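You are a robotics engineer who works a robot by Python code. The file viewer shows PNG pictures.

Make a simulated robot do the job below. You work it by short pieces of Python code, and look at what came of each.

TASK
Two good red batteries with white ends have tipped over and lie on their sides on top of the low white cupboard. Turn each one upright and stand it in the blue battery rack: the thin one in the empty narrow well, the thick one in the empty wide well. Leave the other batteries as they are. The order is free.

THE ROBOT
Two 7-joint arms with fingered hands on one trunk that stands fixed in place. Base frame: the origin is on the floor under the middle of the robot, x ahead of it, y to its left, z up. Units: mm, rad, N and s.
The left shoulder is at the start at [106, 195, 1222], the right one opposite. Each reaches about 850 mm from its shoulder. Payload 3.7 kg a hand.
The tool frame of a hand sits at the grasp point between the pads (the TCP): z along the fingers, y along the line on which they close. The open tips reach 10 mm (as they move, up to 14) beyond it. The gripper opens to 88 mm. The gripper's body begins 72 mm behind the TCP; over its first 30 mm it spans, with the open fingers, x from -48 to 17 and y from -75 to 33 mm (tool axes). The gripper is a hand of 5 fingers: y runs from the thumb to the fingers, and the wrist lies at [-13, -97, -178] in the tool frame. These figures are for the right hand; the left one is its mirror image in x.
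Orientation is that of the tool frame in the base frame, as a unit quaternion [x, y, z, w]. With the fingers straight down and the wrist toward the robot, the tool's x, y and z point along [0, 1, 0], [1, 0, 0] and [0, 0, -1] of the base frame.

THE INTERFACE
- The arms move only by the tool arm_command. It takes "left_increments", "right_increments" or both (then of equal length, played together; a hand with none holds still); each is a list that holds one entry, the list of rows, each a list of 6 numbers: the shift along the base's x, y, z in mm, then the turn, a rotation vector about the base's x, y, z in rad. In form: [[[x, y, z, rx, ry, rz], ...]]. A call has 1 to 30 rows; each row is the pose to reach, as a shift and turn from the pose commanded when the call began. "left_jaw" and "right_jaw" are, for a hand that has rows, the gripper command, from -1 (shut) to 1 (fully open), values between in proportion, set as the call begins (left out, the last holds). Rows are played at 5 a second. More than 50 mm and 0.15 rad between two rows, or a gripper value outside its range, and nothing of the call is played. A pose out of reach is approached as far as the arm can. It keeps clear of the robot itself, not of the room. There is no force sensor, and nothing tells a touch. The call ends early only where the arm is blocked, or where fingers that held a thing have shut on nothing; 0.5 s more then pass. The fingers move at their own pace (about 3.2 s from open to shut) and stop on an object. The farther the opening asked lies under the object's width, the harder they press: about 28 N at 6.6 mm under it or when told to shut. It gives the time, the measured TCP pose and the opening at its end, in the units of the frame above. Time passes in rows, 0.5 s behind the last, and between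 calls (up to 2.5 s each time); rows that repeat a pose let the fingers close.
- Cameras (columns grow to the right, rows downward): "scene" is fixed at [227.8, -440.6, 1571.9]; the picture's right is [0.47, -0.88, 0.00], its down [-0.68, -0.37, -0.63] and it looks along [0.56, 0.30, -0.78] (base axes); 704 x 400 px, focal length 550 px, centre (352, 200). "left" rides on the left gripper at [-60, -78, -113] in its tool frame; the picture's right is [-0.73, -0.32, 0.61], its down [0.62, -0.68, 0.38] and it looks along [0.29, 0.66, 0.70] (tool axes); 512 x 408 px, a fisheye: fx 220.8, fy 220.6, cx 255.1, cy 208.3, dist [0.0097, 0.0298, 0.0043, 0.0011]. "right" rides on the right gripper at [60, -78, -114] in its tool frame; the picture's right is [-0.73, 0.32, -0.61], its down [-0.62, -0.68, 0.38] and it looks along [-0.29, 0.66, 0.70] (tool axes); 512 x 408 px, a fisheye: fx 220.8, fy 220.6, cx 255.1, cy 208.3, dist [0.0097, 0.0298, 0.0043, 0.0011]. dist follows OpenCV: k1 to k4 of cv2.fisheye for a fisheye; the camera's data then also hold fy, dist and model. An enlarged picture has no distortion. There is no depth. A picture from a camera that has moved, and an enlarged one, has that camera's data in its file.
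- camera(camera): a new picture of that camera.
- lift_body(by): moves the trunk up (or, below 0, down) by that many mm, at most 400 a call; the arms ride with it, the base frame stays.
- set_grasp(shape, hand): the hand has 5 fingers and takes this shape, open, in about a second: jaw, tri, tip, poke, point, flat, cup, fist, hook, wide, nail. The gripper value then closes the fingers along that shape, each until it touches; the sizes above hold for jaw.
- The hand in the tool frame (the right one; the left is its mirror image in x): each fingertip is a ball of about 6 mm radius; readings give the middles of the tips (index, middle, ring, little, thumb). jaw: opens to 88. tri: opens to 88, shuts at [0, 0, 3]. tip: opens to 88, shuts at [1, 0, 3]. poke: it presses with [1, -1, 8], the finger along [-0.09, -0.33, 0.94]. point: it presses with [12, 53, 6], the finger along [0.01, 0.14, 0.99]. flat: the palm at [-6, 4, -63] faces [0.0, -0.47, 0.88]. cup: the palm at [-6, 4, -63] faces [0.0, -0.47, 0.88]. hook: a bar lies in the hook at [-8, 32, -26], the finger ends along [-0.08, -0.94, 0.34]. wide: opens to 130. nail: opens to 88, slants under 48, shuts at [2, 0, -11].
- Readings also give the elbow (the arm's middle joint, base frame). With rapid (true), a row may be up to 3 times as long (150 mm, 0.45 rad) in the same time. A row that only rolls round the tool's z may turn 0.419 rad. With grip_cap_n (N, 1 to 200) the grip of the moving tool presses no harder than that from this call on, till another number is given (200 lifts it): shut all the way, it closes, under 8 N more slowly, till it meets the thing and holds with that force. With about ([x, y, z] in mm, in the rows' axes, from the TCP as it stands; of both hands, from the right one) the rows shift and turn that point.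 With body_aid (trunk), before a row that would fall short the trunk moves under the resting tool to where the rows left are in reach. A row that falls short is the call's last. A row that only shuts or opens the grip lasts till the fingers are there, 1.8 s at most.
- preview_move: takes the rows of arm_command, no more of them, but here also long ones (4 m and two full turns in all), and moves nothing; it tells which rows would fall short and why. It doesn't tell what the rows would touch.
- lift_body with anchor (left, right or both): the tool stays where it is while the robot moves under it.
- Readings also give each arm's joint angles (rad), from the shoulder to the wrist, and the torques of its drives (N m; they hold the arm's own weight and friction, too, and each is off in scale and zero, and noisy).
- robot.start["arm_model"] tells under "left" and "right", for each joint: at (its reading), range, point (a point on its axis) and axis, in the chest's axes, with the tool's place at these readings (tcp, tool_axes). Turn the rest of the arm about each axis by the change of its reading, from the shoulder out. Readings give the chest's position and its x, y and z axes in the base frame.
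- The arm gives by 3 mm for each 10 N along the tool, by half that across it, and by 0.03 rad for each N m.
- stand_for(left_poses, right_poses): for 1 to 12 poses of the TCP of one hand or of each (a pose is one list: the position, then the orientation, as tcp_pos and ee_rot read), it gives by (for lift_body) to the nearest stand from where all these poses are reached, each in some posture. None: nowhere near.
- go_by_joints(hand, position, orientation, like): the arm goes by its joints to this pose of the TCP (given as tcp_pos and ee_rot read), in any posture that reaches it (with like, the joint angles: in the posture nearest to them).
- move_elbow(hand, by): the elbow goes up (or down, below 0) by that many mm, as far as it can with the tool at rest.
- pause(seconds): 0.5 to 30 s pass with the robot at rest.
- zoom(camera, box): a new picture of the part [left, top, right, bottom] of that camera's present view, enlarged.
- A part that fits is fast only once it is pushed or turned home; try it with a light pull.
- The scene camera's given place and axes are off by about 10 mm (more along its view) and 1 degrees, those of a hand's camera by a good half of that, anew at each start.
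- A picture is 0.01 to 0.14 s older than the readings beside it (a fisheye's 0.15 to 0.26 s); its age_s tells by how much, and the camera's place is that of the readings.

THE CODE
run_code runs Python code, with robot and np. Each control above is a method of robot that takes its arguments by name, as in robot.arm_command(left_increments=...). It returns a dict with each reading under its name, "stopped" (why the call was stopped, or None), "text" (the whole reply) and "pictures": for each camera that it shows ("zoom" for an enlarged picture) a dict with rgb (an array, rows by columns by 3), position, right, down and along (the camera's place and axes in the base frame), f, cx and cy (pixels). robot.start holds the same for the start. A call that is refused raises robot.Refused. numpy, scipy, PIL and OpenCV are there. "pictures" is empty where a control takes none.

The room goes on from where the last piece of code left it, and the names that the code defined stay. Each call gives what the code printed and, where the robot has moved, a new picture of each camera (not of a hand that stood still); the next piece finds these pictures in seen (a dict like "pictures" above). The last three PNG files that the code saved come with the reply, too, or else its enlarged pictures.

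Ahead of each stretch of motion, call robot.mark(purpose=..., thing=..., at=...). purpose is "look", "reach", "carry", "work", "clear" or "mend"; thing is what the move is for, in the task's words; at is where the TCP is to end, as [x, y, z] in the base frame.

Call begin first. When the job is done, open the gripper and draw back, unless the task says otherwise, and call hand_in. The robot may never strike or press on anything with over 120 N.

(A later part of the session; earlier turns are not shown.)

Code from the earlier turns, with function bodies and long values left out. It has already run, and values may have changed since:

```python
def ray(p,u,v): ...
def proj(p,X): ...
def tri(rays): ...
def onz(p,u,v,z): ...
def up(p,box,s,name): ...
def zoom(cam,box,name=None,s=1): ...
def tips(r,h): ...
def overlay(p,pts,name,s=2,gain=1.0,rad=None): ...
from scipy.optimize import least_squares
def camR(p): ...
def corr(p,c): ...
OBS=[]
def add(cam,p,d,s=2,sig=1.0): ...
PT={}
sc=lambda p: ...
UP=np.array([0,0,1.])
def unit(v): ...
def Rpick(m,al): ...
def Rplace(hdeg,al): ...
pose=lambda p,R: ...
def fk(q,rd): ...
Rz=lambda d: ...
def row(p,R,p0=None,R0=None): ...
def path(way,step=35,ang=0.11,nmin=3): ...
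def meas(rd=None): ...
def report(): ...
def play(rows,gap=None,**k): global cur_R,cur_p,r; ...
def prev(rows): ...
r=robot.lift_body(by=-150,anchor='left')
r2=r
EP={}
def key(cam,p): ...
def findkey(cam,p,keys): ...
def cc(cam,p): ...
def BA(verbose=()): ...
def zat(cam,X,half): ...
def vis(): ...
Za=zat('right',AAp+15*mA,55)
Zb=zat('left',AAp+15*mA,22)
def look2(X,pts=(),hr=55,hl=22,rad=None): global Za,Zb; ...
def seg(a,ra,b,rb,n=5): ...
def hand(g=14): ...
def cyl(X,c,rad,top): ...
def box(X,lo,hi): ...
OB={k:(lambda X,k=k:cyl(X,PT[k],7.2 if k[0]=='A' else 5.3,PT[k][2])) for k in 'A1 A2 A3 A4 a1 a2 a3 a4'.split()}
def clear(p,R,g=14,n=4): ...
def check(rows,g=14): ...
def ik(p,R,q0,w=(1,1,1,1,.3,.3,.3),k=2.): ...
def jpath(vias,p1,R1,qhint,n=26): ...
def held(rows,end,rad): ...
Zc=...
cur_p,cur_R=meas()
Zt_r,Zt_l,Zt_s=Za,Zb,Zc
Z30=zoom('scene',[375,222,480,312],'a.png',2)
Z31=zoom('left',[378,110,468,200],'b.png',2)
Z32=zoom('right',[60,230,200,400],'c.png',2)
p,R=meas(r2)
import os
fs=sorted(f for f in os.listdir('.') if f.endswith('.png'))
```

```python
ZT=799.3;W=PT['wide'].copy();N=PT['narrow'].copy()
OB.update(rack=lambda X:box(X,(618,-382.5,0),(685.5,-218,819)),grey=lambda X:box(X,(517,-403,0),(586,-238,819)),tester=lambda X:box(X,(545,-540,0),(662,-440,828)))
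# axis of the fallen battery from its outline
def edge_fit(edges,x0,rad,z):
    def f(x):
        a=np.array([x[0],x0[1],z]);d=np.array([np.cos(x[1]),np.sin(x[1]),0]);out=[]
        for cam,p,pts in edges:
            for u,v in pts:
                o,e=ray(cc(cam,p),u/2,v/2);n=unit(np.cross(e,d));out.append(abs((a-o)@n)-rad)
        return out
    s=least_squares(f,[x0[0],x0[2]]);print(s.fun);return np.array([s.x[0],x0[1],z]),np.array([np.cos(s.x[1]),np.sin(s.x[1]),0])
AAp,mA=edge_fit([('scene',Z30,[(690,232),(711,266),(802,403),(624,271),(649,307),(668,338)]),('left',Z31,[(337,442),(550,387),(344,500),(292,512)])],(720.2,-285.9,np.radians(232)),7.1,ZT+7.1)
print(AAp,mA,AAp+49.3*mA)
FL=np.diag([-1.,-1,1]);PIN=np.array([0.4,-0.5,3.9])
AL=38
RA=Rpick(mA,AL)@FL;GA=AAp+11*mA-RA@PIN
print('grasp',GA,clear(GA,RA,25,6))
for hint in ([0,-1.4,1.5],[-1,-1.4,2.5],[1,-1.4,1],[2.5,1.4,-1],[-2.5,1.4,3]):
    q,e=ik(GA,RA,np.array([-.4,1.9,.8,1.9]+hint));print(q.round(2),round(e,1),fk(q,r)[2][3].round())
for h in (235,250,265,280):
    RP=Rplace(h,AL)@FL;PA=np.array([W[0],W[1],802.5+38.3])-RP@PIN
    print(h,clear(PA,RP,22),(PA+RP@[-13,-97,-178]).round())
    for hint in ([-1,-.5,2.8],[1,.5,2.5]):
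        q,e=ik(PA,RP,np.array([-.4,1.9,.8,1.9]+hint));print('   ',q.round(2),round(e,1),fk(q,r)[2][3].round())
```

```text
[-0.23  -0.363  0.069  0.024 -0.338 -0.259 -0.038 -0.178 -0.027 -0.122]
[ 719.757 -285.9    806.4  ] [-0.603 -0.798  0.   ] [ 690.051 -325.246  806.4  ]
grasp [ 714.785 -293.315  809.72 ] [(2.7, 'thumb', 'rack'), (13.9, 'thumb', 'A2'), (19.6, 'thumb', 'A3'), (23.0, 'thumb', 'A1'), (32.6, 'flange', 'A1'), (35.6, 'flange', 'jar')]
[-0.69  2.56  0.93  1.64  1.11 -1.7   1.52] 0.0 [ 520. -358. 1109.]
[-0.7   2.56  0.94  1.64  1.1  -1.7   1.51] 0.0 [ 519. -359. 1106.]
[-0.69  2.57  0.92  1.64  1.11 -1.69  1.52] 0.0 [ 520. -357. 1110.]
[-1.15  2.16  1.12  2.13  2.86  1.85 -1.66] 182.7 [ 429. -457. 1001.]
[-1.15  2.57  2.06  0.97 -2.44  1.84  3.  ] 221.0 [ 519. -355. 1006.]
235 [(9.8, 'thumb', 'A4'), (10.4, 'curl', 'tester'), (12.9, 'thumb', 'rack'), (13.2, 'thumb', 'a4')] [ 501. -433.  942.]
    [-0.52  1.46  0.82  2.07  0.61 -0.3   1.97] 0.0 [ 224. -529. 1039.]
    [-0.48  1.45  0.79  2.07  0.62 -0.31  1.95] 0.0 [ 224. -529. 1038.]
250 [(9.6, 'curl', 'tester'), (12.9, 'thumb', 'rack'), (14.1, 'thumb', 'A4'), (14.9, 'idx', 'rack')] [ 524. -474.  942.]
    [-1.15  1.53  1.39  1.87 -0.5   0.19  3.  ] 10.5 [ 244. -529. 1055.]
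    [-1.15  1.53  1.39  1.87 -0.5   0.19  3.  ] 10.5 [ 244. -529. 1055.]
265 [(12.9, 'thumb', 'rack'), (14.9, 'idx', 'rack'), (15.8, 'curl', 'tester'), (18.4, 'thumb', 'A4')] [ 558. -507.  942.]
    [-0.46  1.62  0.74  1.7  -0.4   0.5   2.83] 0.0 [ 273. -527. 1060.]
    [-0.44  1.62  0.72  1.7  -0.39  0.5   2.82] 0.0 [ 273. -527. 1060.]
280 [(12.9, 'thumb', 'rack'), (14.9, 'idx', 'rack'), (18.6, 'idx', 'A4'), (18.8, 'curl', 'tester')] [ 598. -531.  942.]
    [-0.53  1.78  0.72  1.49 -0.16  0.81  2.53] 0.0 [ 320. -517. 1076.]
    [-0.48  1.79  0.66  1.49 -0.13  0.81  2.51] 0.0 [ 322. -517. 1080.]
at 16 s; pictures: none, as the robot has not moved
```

```python
def sight(p,R,X,g=14):
    out=[]
    for o in (cc('scene',Z30)['position'],cc('left',Z31)['position'],p+R@np.array([62,-83,-121])):
        d=unit(o-X);out.append(min((round(float(np.linalg.norm(np.cross(p+R@c-X,d))-rad),1),nm) for nm,c,rad in hand(g) if 0<(p+R@c-X)@d<np.linalg.norm(o-X)-25))
    return out
for h in (220,235,250,265,275,285,295):
    RP=Rplace(h,AL)@FL;PA=np.array([W[0],W[1],802.5+38.3])-RP@PIN
    print(h,sight(PA+22*UP,RP,W+5*UP))
GA=AAp+10*mA-RA@PIN
rows=jpath([(.5,np.array([722,-325,895.]))],GA+45*UP-6*mA,RA,[-0.6,2.5,0.85,1.64,1.1,-1.7,1.5],n=22)
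prev(rows);check(rows[1::2],25)
prev(rows+[row(GA+25*UP,RA),row(GA,RA)])
```

```text
220 [(-7.7, 'thumb'), (8.8, 'thumb'), (-7.2, 'thumb')]
235 [(-10.3, 'thumb'), (9.5, 'thumb'), (-7.2, 'thumb')]
250 [(-6.8, 'cam'), (11.3, 'thumb'), (-7.2, 'thumb')]
265 [(-2.2, 'thumb'), (13.6, 'thumb'), (-7.2, 'thumb')]
275 [(-0.2, 'thumb'), (15.4, 'thumb'), (-7.2, 'thumb')]
285 [(0.9, 'thumb'), (17.1, 'thumb'), (-7.2, 'thumb')]
295 [(1.3, 'thumb'), (18.8, 'thumb'), (-7.2, 'thumb')]
q1 [-0.6   2.57  0.93  1.66  1.17 -1.73  1.47] 0.0
max step 6.639677709106163 0.12584035531293075
22 every row is in reach
right fingertips at the last pose, as now bent (base frame): [[722.0, -287.0, 848.0], [728.0, -269.0, 891.0], [722.0, -273.0, 905.0], [719.0, -277.0, 915.0], [715.0, -285.0, 853.0]]
[ 720. -359.  903.] [(46.0, 'thumb', 'A4'), (63.6, 'thumb', 'rack')]
[ 721. -351.  902.] [(41.3, 'thumb', 'A4'), (58.8, 'thumb', 'A3')]
[ 721. -344.  900.] [(38.4, 'thumb', 'A4'), (52.1, 'thumb', 'A3')]
[ 722. -336.  899.] [(37.3, 'thumb', 'A4'), (46.4, 'thumb', 'A3')]
[ 722. -329.  896.] [(37.5, 'thumb', 'A4'), (41.9, 'thumb', 'A3')]
[ 722. -321.  893.] [(38.0, 'thumb', 'A3'), (38.4, 'thumb', 'A4')]
[ 722. -314.  888.] [(33.2, 'thumb', 'A3'), (38.4, 'thumb', 'A4')]
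[ 721. -306.  880.] [(27.9, 'thumb', 'A3'), (37.3, 'thumb', 'A2')]
[ 720. -299.  871.] [(24.0, 'thumb', 'A3'), (28.2, 'thumb', 'A2')]
[ 720. -291.  860.] [(20.9, 'thumb', 'A2'), (24.0, 'thumb', 'A3')]
[ 719. -288.  855.] [(19.5, 'thumb', 'A2'), (26.0, 'thumb', 'A3')]
24 every row is in reach
right fingertips at the last pose, as now bent (base frame): [[718.0, -292.0, 803.0], [724.0, -274.0, 846.0], [719.0, -278.0, 860.0], [716.0, -282.0, 870.0], [712.0, -290.0, 808.0]]
at 16 s; pictures: scene
```

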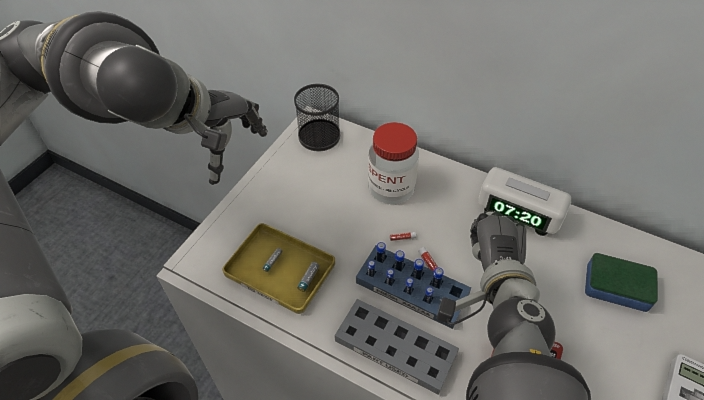

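```python
c=robot.camera(camera='right');print(c['text'],[k for k in c])
for i in range(3):prev([[0,0,0,0,0,0]])
print(tips(r,'right'))
p,R=meas();X=p+R@PIN
look2(X,list(tips(r,'right')),hr=35,hl=15)
Zc=zat('scene',X,33);overlay(cc('scene',Zc),list(tips(r,'right')),'c.png',gain=1.4)
```

```text
taken ['stopped', 'text', 'taken', 'pictures']
1 every row is in reach
right fingertips at the last pose, as now bent (base frame): [[721.0, -355.0, 901.0], [698.0, -383.0, 931.0], [699.0, -398.0, 934.0], [701.0, -409.0, 937.0], [718.0, -362.0, 898.0]]
1 every row is in reach
right fingertips at the last pose, as now bent (base frame): [[721.0, -355.0, 901.0], [698.0, -383.0, 931.0], [699.0, -398.0, 934.0], [701.0, -409.0, 937.0], [718.0, -362.0, 898.0]]
1 every row is in reach
right fingertips at the last pose, as now bent (base frame): [[721.0, -355.0, 901.0], [698.0, -383.0, 931.0], [699.0, -398.0, 934.0], [701.0, -409.0, 937.0], [718.0, -362.0, 898.0]]
[[ 723.385 -357.82   901.636]
 [ 697.927 -383.238  930.318]
 [ 698.971 -398.247  932.88 ]
 [ 700.545 -409.543  935.783]
 [ 717.779 -362.112  896.235]]
at 16 s; pictures: scene, a.png, b.png, c.png
```

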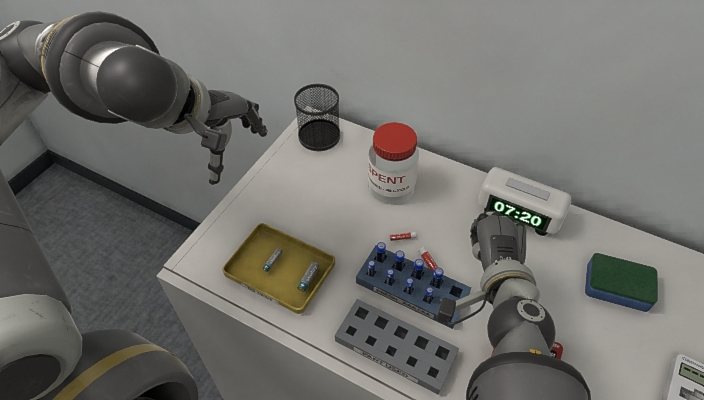

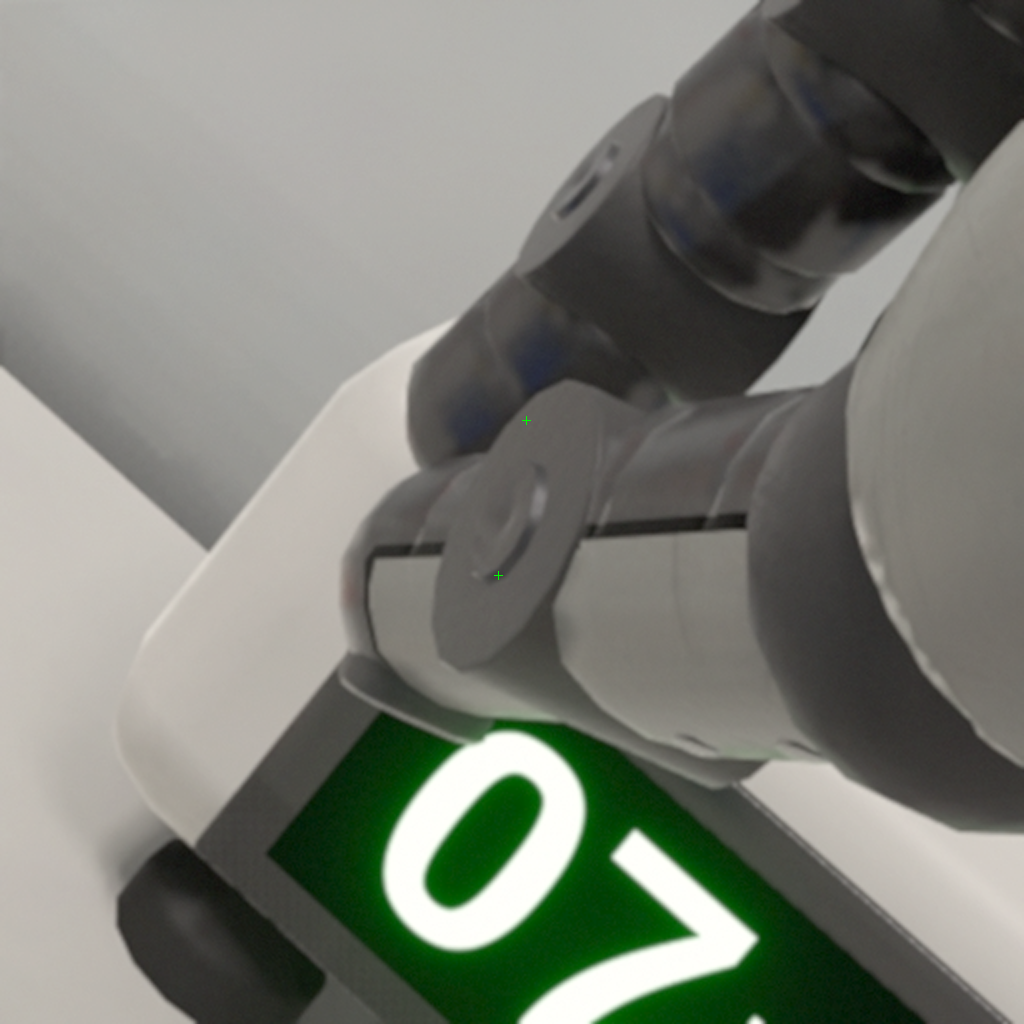

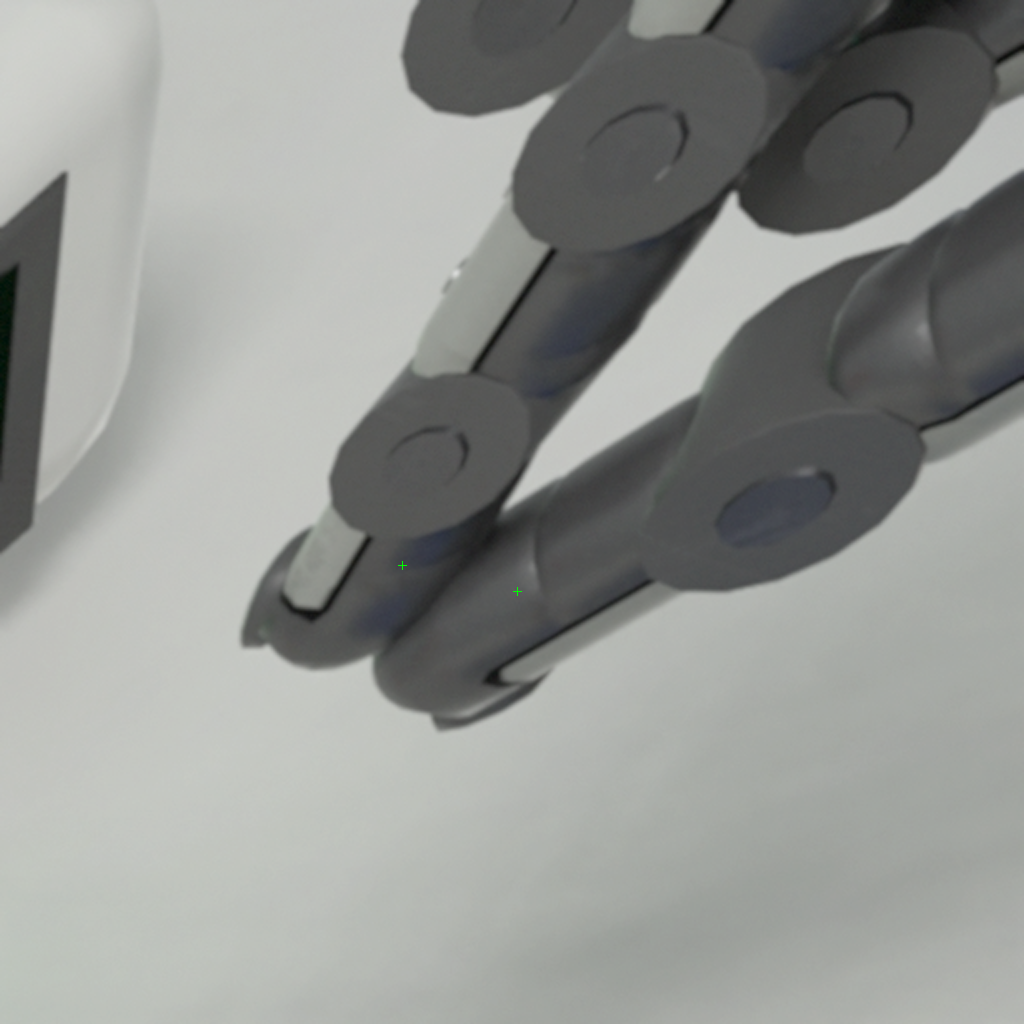

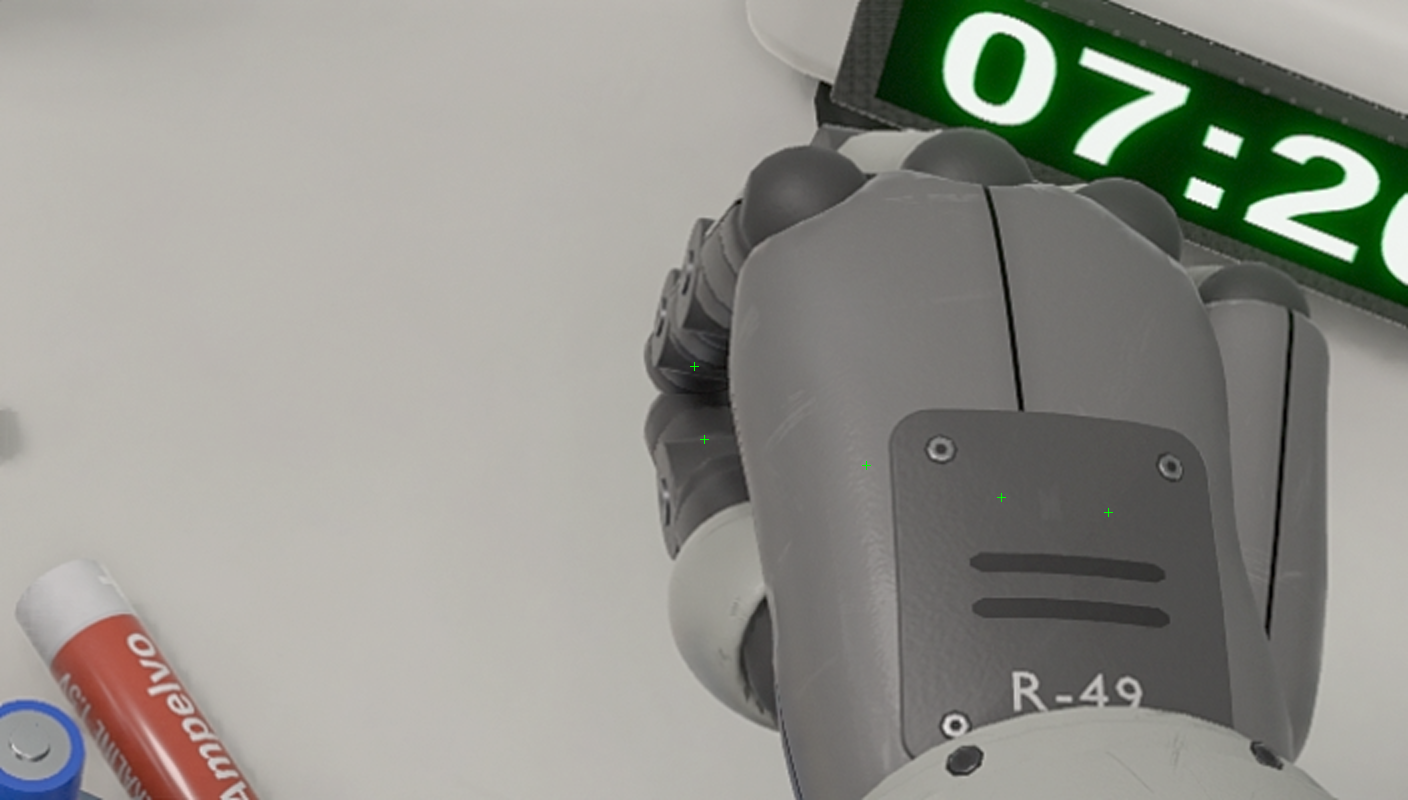

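```python
PIN=np.array([0.8,-0.3,7.0]);GA=AAp+11*mA-RA@PIN;print(GA,clear(GA,RA,22))
rows=jpath([(.45,np.array([724,-325,895.]))],GA+22*UP-3*mA+np.array([1,0,0]),RA,[-0.6,2.5,0.85,1.64,1.1,-1.7,1.5],n=21)
check(rows[-6:],22)
if prev(rows):
    robot.mark(purpose='mend',thing='thick red battery',at=GA.tolist())
    play(rows,gap=22)
    HIST=[]
    def vis():
        p,R=meas();t=np.array(r['right_fingertips'])[[0,4]]+[[0,-1.2,3.7],[0,1.5,3.7]];return t@R.T+p
    def look3(X,pts=(),hr=55,hl=22,hs=33):
        global Zc
        pts=list(pts)+[PT[k] for k in PT if k[0] in 'Aawnc' and k!='AAp']
        look2(X,pts,hr,hl);Zc=zat('scene',X,hs);overlay(cc('scene',Zc),pts,'c.png',gain=1.4);HIST.append((r,Za,Zb,Zc))
    look3(AAp+12*mA+10*UP,list(vis())+[AAp,AAp+49.3*mA],hr=70,hl=32)
```

```text
[ 715.585 -291.923  812.409] [(4.7, 'thumb', 'rack'), (15.6, 'thumb', 'A2'), (21.6, 'thumb', 'A3'), (23.9, 'thumb', 'A1')]
q1 [-0.64  2.57  0.94  1.65  1.14 -1.72  1.49] 0.0
max step 8.731531832877229 0.1339658213576639
[ 722. -302.  866.] [(23.1, 'thumb', 'A3'), (28.1, 'thumb', 'A2')]
[ 721. -299.  858.] [(21.9, 'thumb', 'A3'), (22.7, 'thumb', 'A2')]
[ 720. -295.  851.] [(18.7, 'thumb', 'A2'), (22.5, 'thumb', 'A3')]
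[ 719. -292.  842.] [(17.4, 'thumb', 'A2'), (17.6, 'thumb', 'rack')]
[ 719. -290.  837.] [(13.8, 'thumb', 'rack'), (17.9, 'thumb', 'A2')]
[ 718. -290.  834.] [(12.4, 'thumb', 'rack'), (18.3, 'thumb', 'A2')]
21 every row is in reach
right fingertips at the last pose, as now bent (base frame): [[721.0, -289.0, 828.0], [727.0, -271.0, 871.0], [722.0, -275.0, 885.0], [719.0, -279.0, 895.0], [715.0, -287.0, 833.0]]
t 20.8 stopped None tcp [ 718.3 -288.8  833.6] err [-0.093  0.729 -0.809] [0.005 0.002 0.003] gap 22.1
 tips [0.5, 16.8, 4.2] [-0.3, -17.8, 2.2] q [-0.656, 2.559, 0.953, 1.648, 1.131, -1.726, 1.477] tau [18.42, 1.63, 6.1, -1.13, -0.32, -0.39, 0.08] elbow [516.0, -357.4, 1119.1] chest [214.8, -0.6, 1076.8]
at 21 s; pictures: scene, right, a.png, b.png, c.png
```

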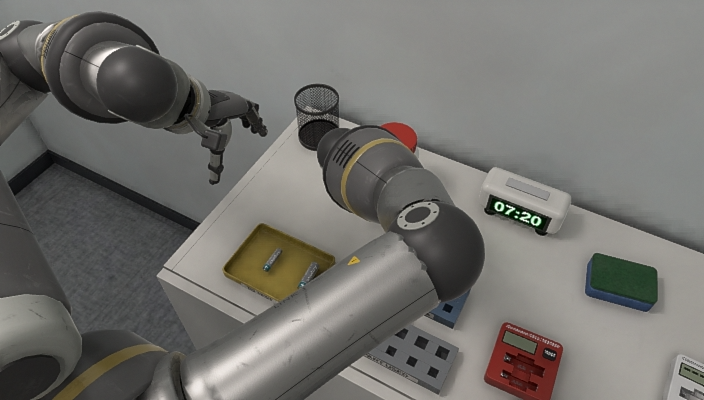

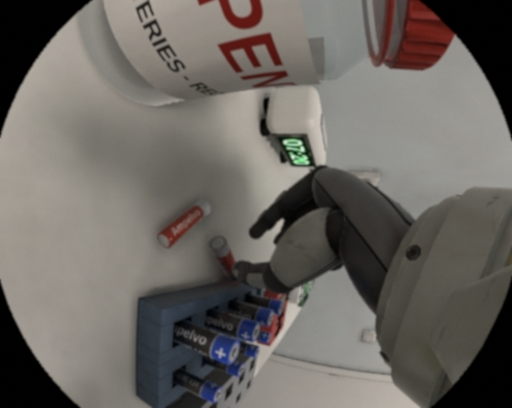

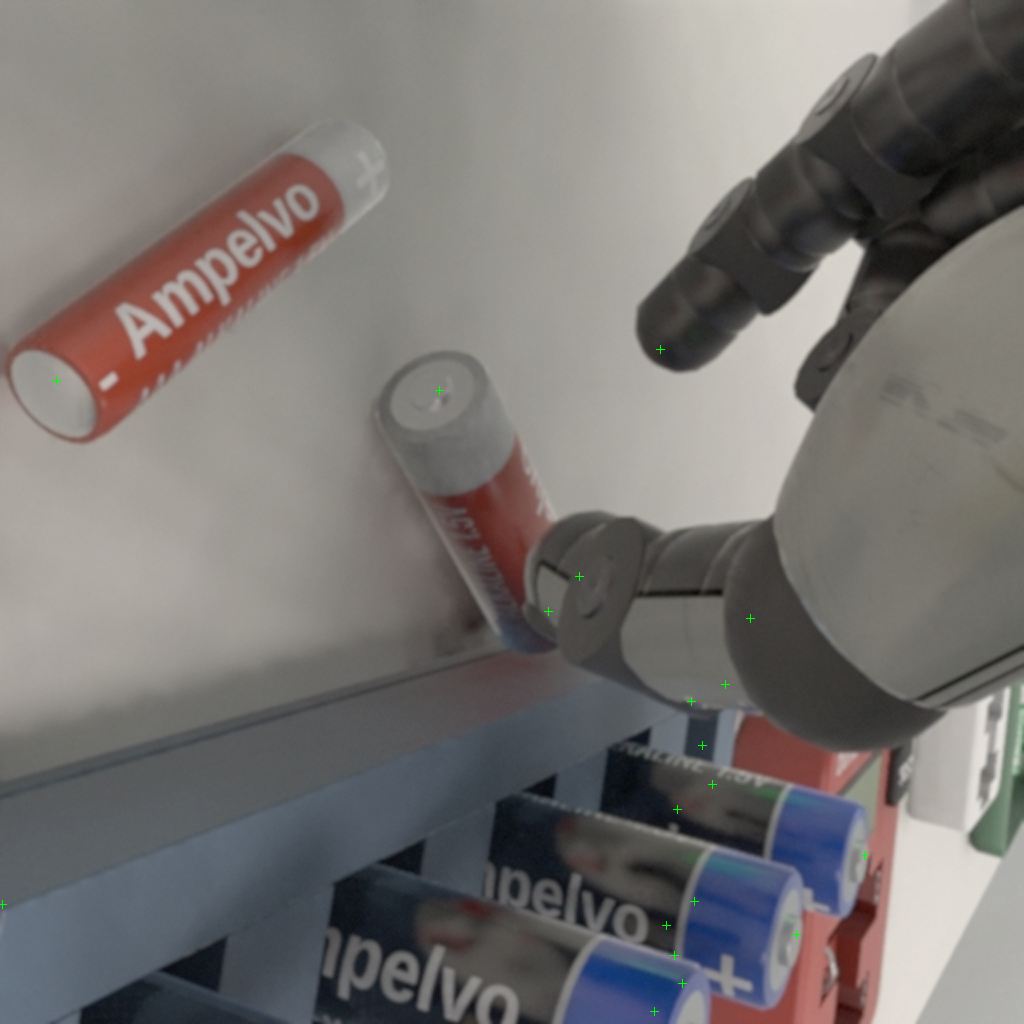

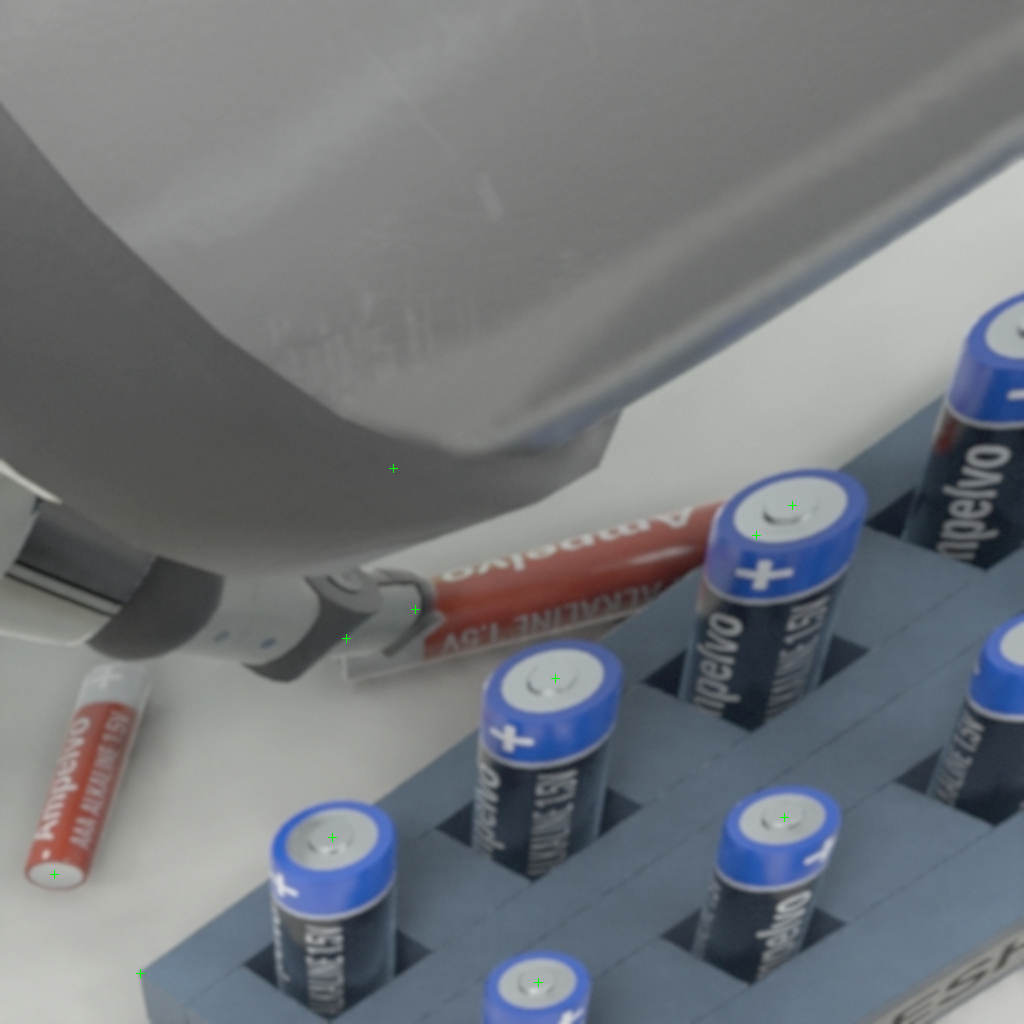

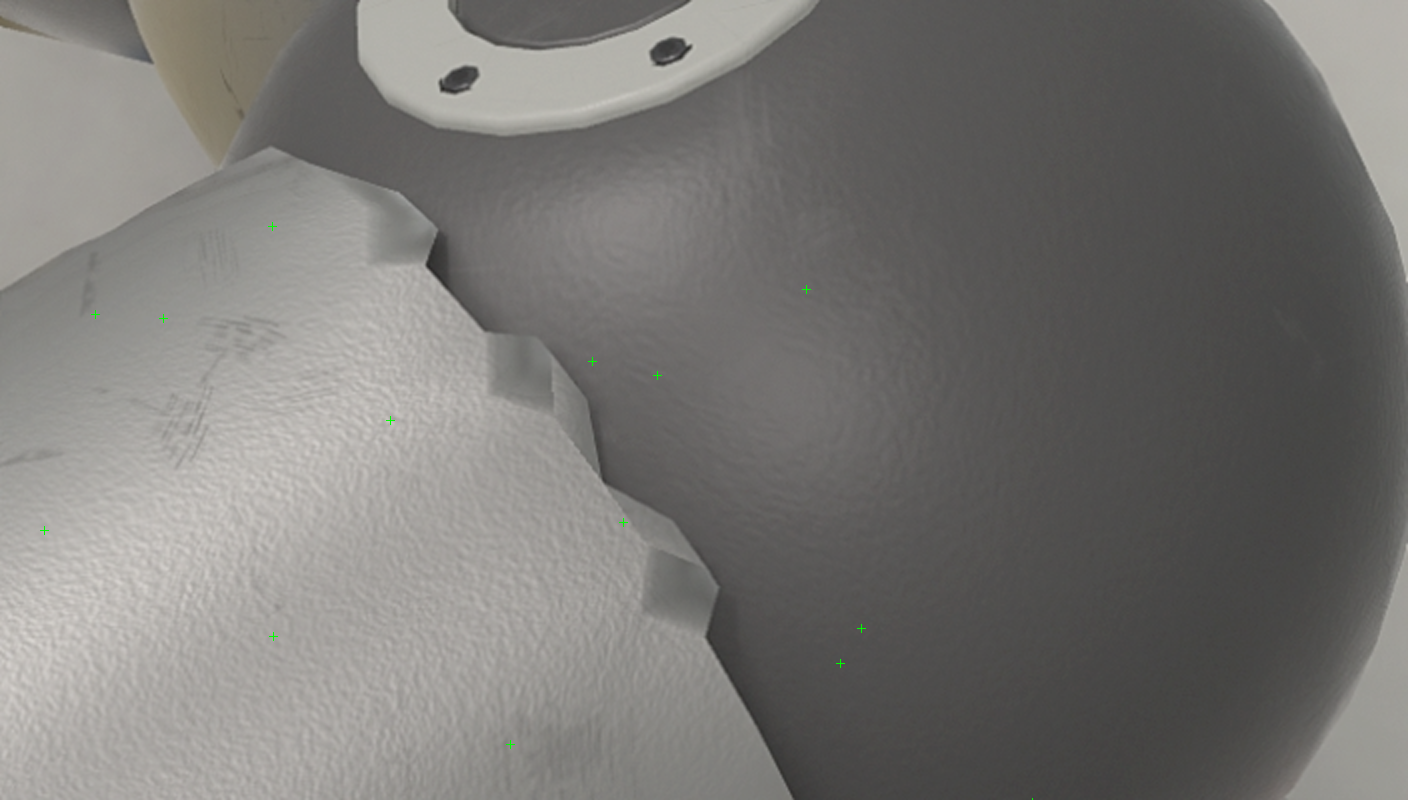

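```python
add('right',Za,{'A4':(861,856),'A3':(792,938),'AAAm':(54,393)},sig=1.5)
BA(['AAp','AAAm','wide','narrow','A4','bFR'])
print(tri([ray(cc('left',Z31),288/2,486/2),ray(cc('scene',Z30),657/2,248/2),ray(cc('right',Z32),758/2,101/2),ray(cc('right',Za),432/2,397/2)]))
PIN=np.array([0.8,-0.3,6.0]);GA=AAp+11*mA-RA@PIN+np.array([-.3,0,0]);print(GA)
play(path([(GA,RA)],step=12))
look2(AAp+12*mA,list(vis())+[AAp,AAp+11*mA,AAp+49.3*mA,PT['AAAm'],PT['A2']],hr=50,hl=22)
```

```text
left [('left4', [-0.4, -1.7])]
scene [-4.785  6.821 17.962 -0.001 -0.016 -0.002]
left [-0.158  0.696 10.982 -0.003  0.004  0.003]
right [ 1.606 -0.72  -9.278 -0.     0.002  0.001]
AAp [ 791.8 -303.2  806.3] [0.6 0.4 0.8]
AAAm [ 717.9 -229.3  804.8] [0.4 0.4 0.5]
wide [ 666.6 -364.7  819. ] [0.5 0.4 0.5]
narrow [ 634.8 -364.6  819. ] [0.5 0.4 0.5]
A4 [ 666.9 -332.4  853.2] [0.4 0.3 0.5]
bFR [ 617.4 -382.2  799.8] [0.6 0.4 1.1]
(array([ 719.496, -286.017,  806.368]), [0.4, 0.2, 0.7, 0.5])
[ 714.914 -292.415  811.621]
t 22.0 stopped None tcp [ 715.  -291.1  810.6] err [ 0.086  1.315 -1.021] [0.005 0.002 0.002] gap 22.1
 tips [0.5, 16.8, 4.2] [-0.3, -17.8, 2.2] q [-0.693, 2.562, 0.934, 1.642, 1.108, -1.698, 1.508] tau [17.8, 2.42, 6.04, -1.52, -0.3, -0.39, 0.03] elbow [520.5, -357.5, 1108.2] chest [214.7, -0.5, 1076.8]
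at 22 s; pictures: scene, right, a.png, b.png
```

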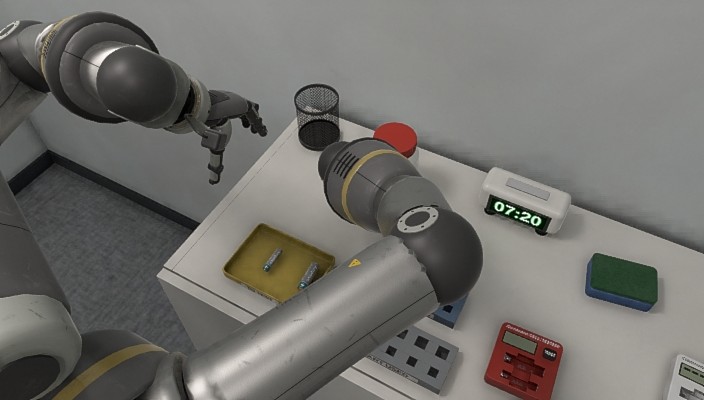

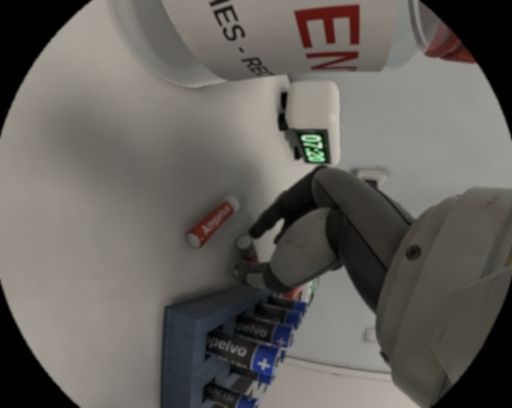

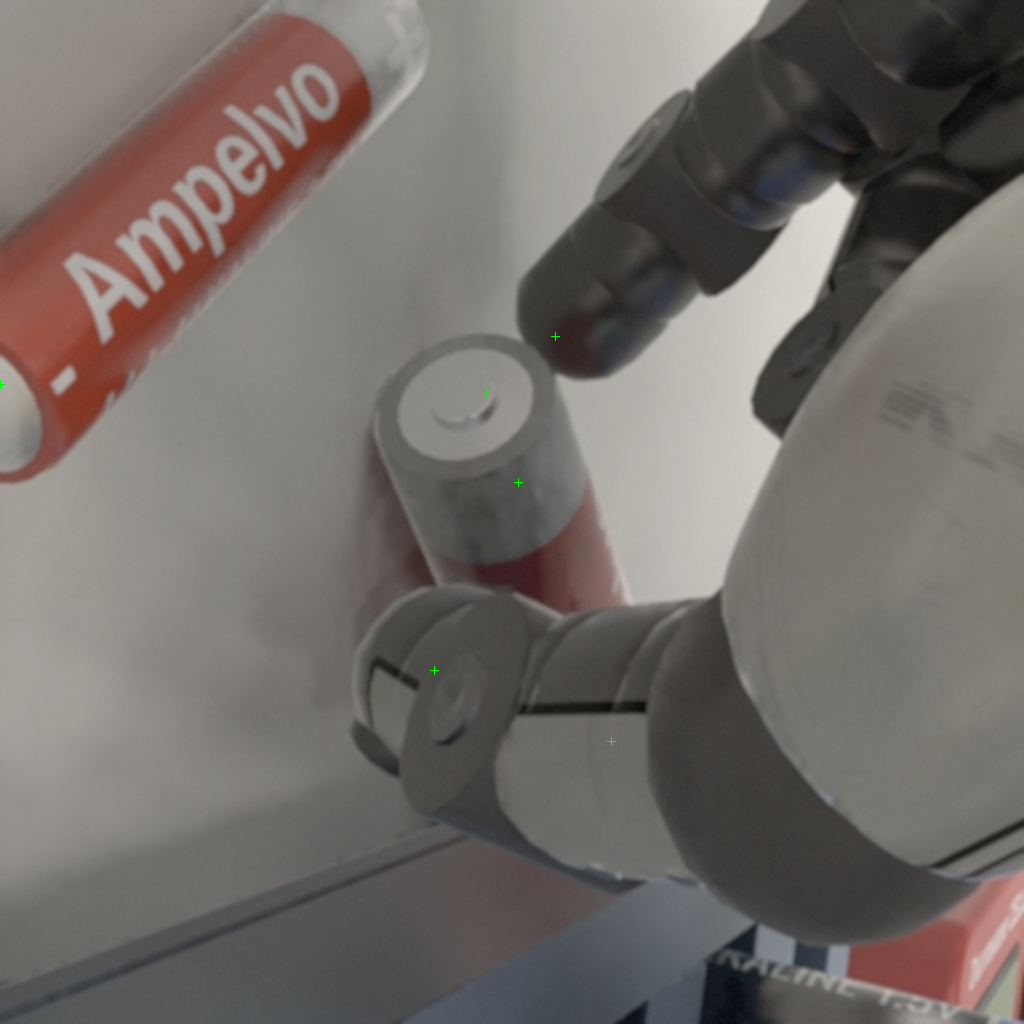

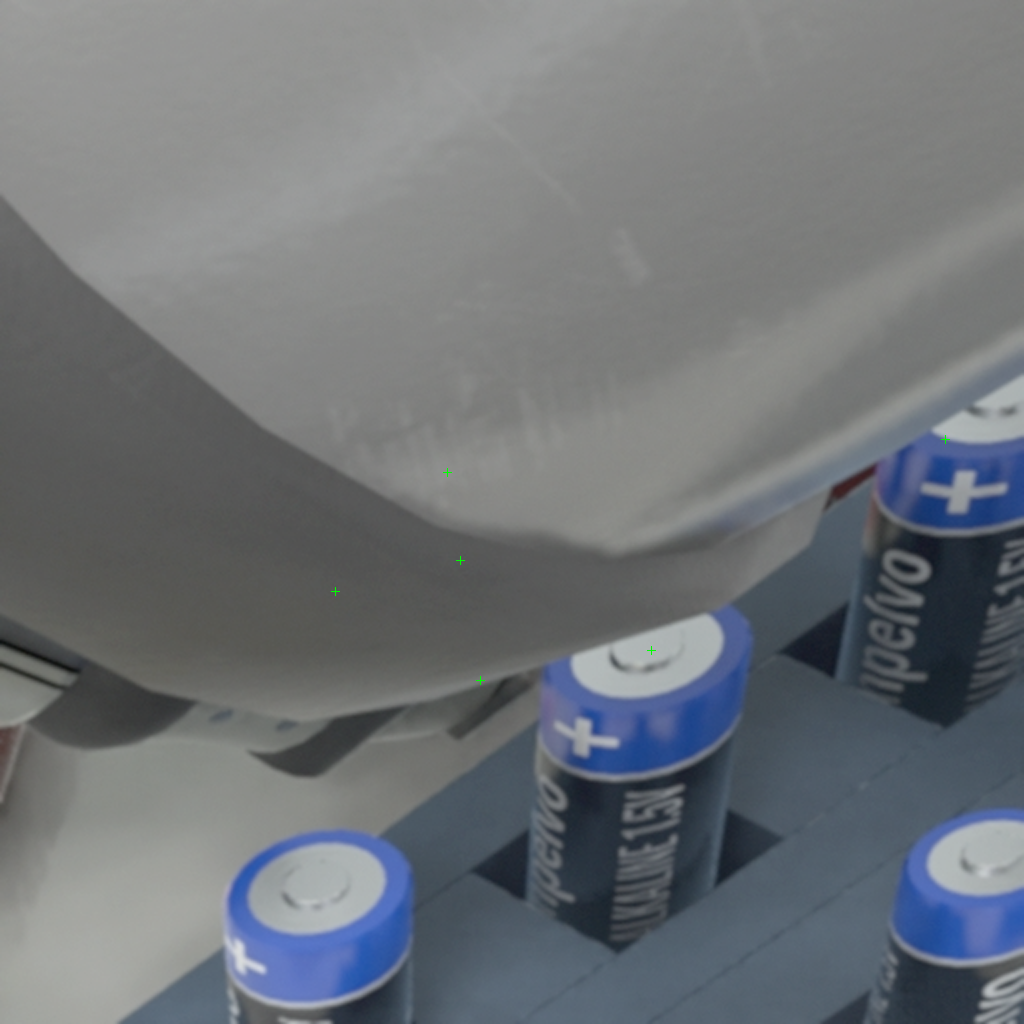

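```python
BOX=[205,195,305,295]
G=[]
def gv(name='a.png'):
    z=zoom('right',BOX);G.append((r['t'],z));overlay(z,[z['position']-1e3*z['right']+z['along']],name,gain=1.6);return z
gv('b.png')
play([[0]*6],gap=0,grip_cap_n=3);gv()
```

```text
t 23.3 stopped None tcp [ 715.  -291.   810.7] err [ 0.086  1.415 -0.921] [0.005 0.002 0.002] gap 8.9
 tips [0.6, 10.7, 3.9] [0.0, -13.1, 1.7] q [-0.693, 2.562, 0.934, 1.642, 1.108, -1.698, 1.508] tau [17.83, 1.36, 5.96, -1.12, -0.33, -0.46, 0.04] elbow [520.5, -357.5, 1108.2] chest [214.8, -0.5, 1076.7]
at 23 s; pictures: scene, right, b.png, a.png
```

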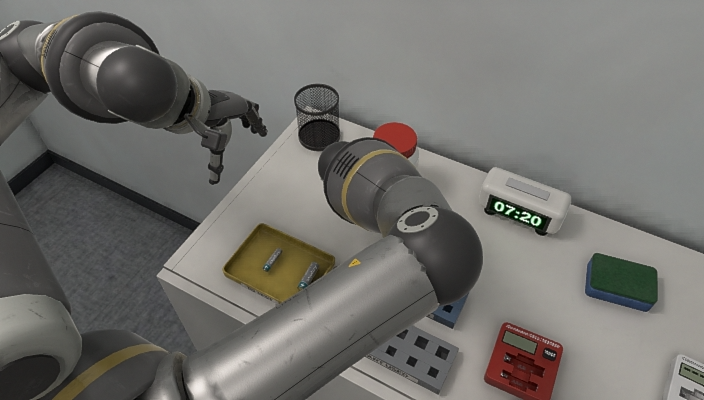

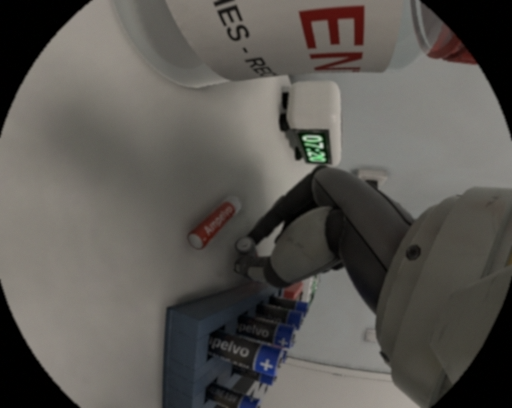

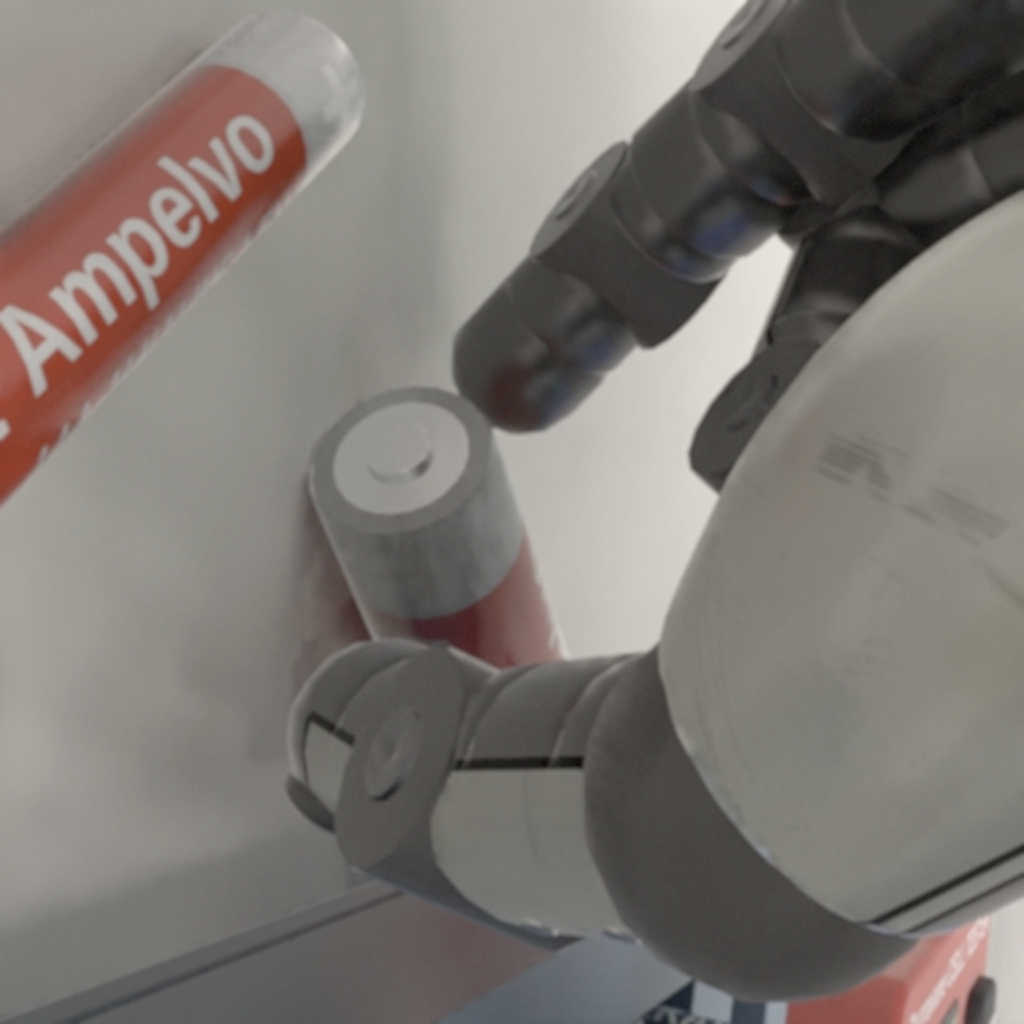

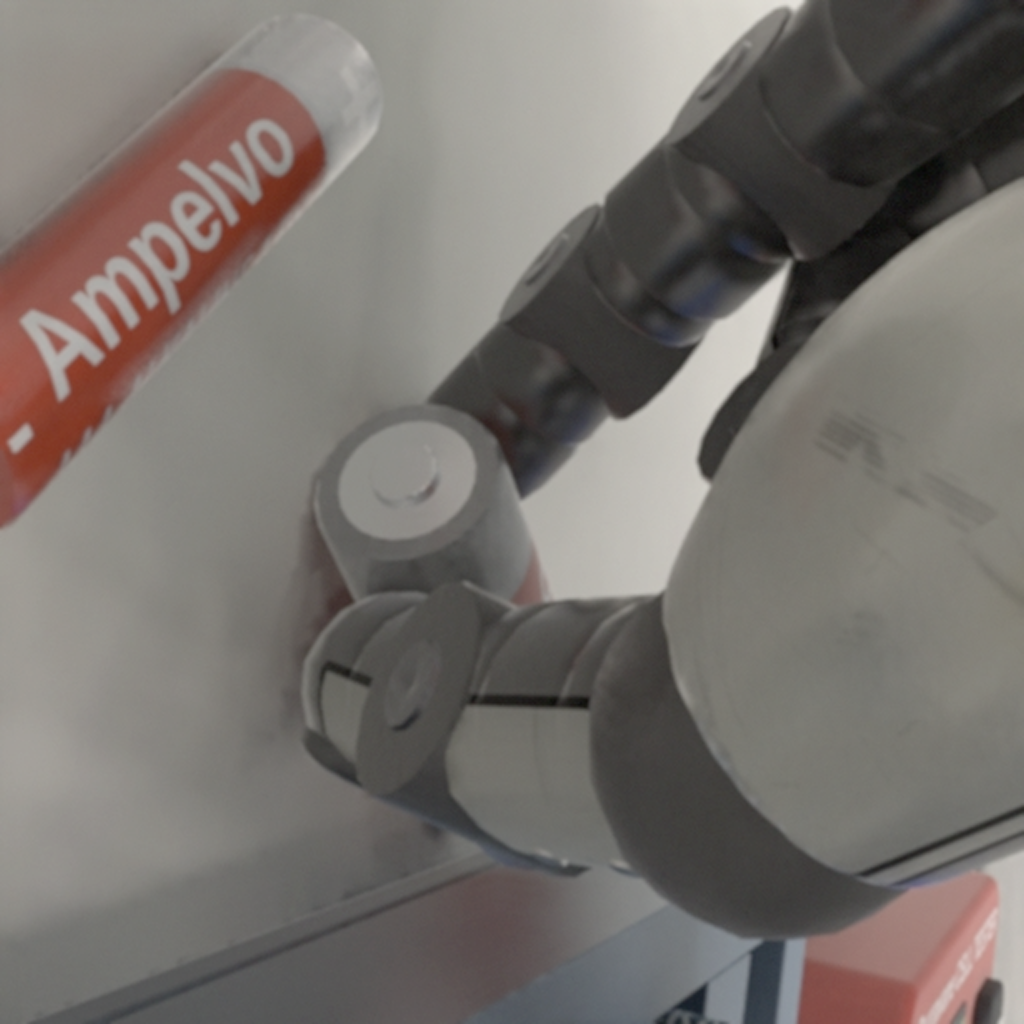

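```python
W=PT['wide'].copy();N=PT['narrow'].copy()
robot.mark(purpose='carry',thing='thick red battery',at=[W[0],W[1],844])
play(path([(cur_p+28*UP+np.array([10,0,0]),RA)],step=12));gv()
```

```text
t 24.6 stopped None tcp [ 725.8 -291.7  839.5] err [ 0.886  0.715 -0.121] [0.005 0.002 0.002] gap 8.8
 tips [0.6, 10.7, 3.9] [0.0, -13.1, 1.7] q [-0.644, 2.564, 0.948, 1.621, 1.138, -1.712, 1.45] tau [18.36, 2.58, 6.46, -1.48, -0.28, -0.44, -0.05] elbow [518.6, -355.6, 1121.8] chest [214.8, -0.5, 1076.7]
at 25 s; pictures: scene, right, a.png
```

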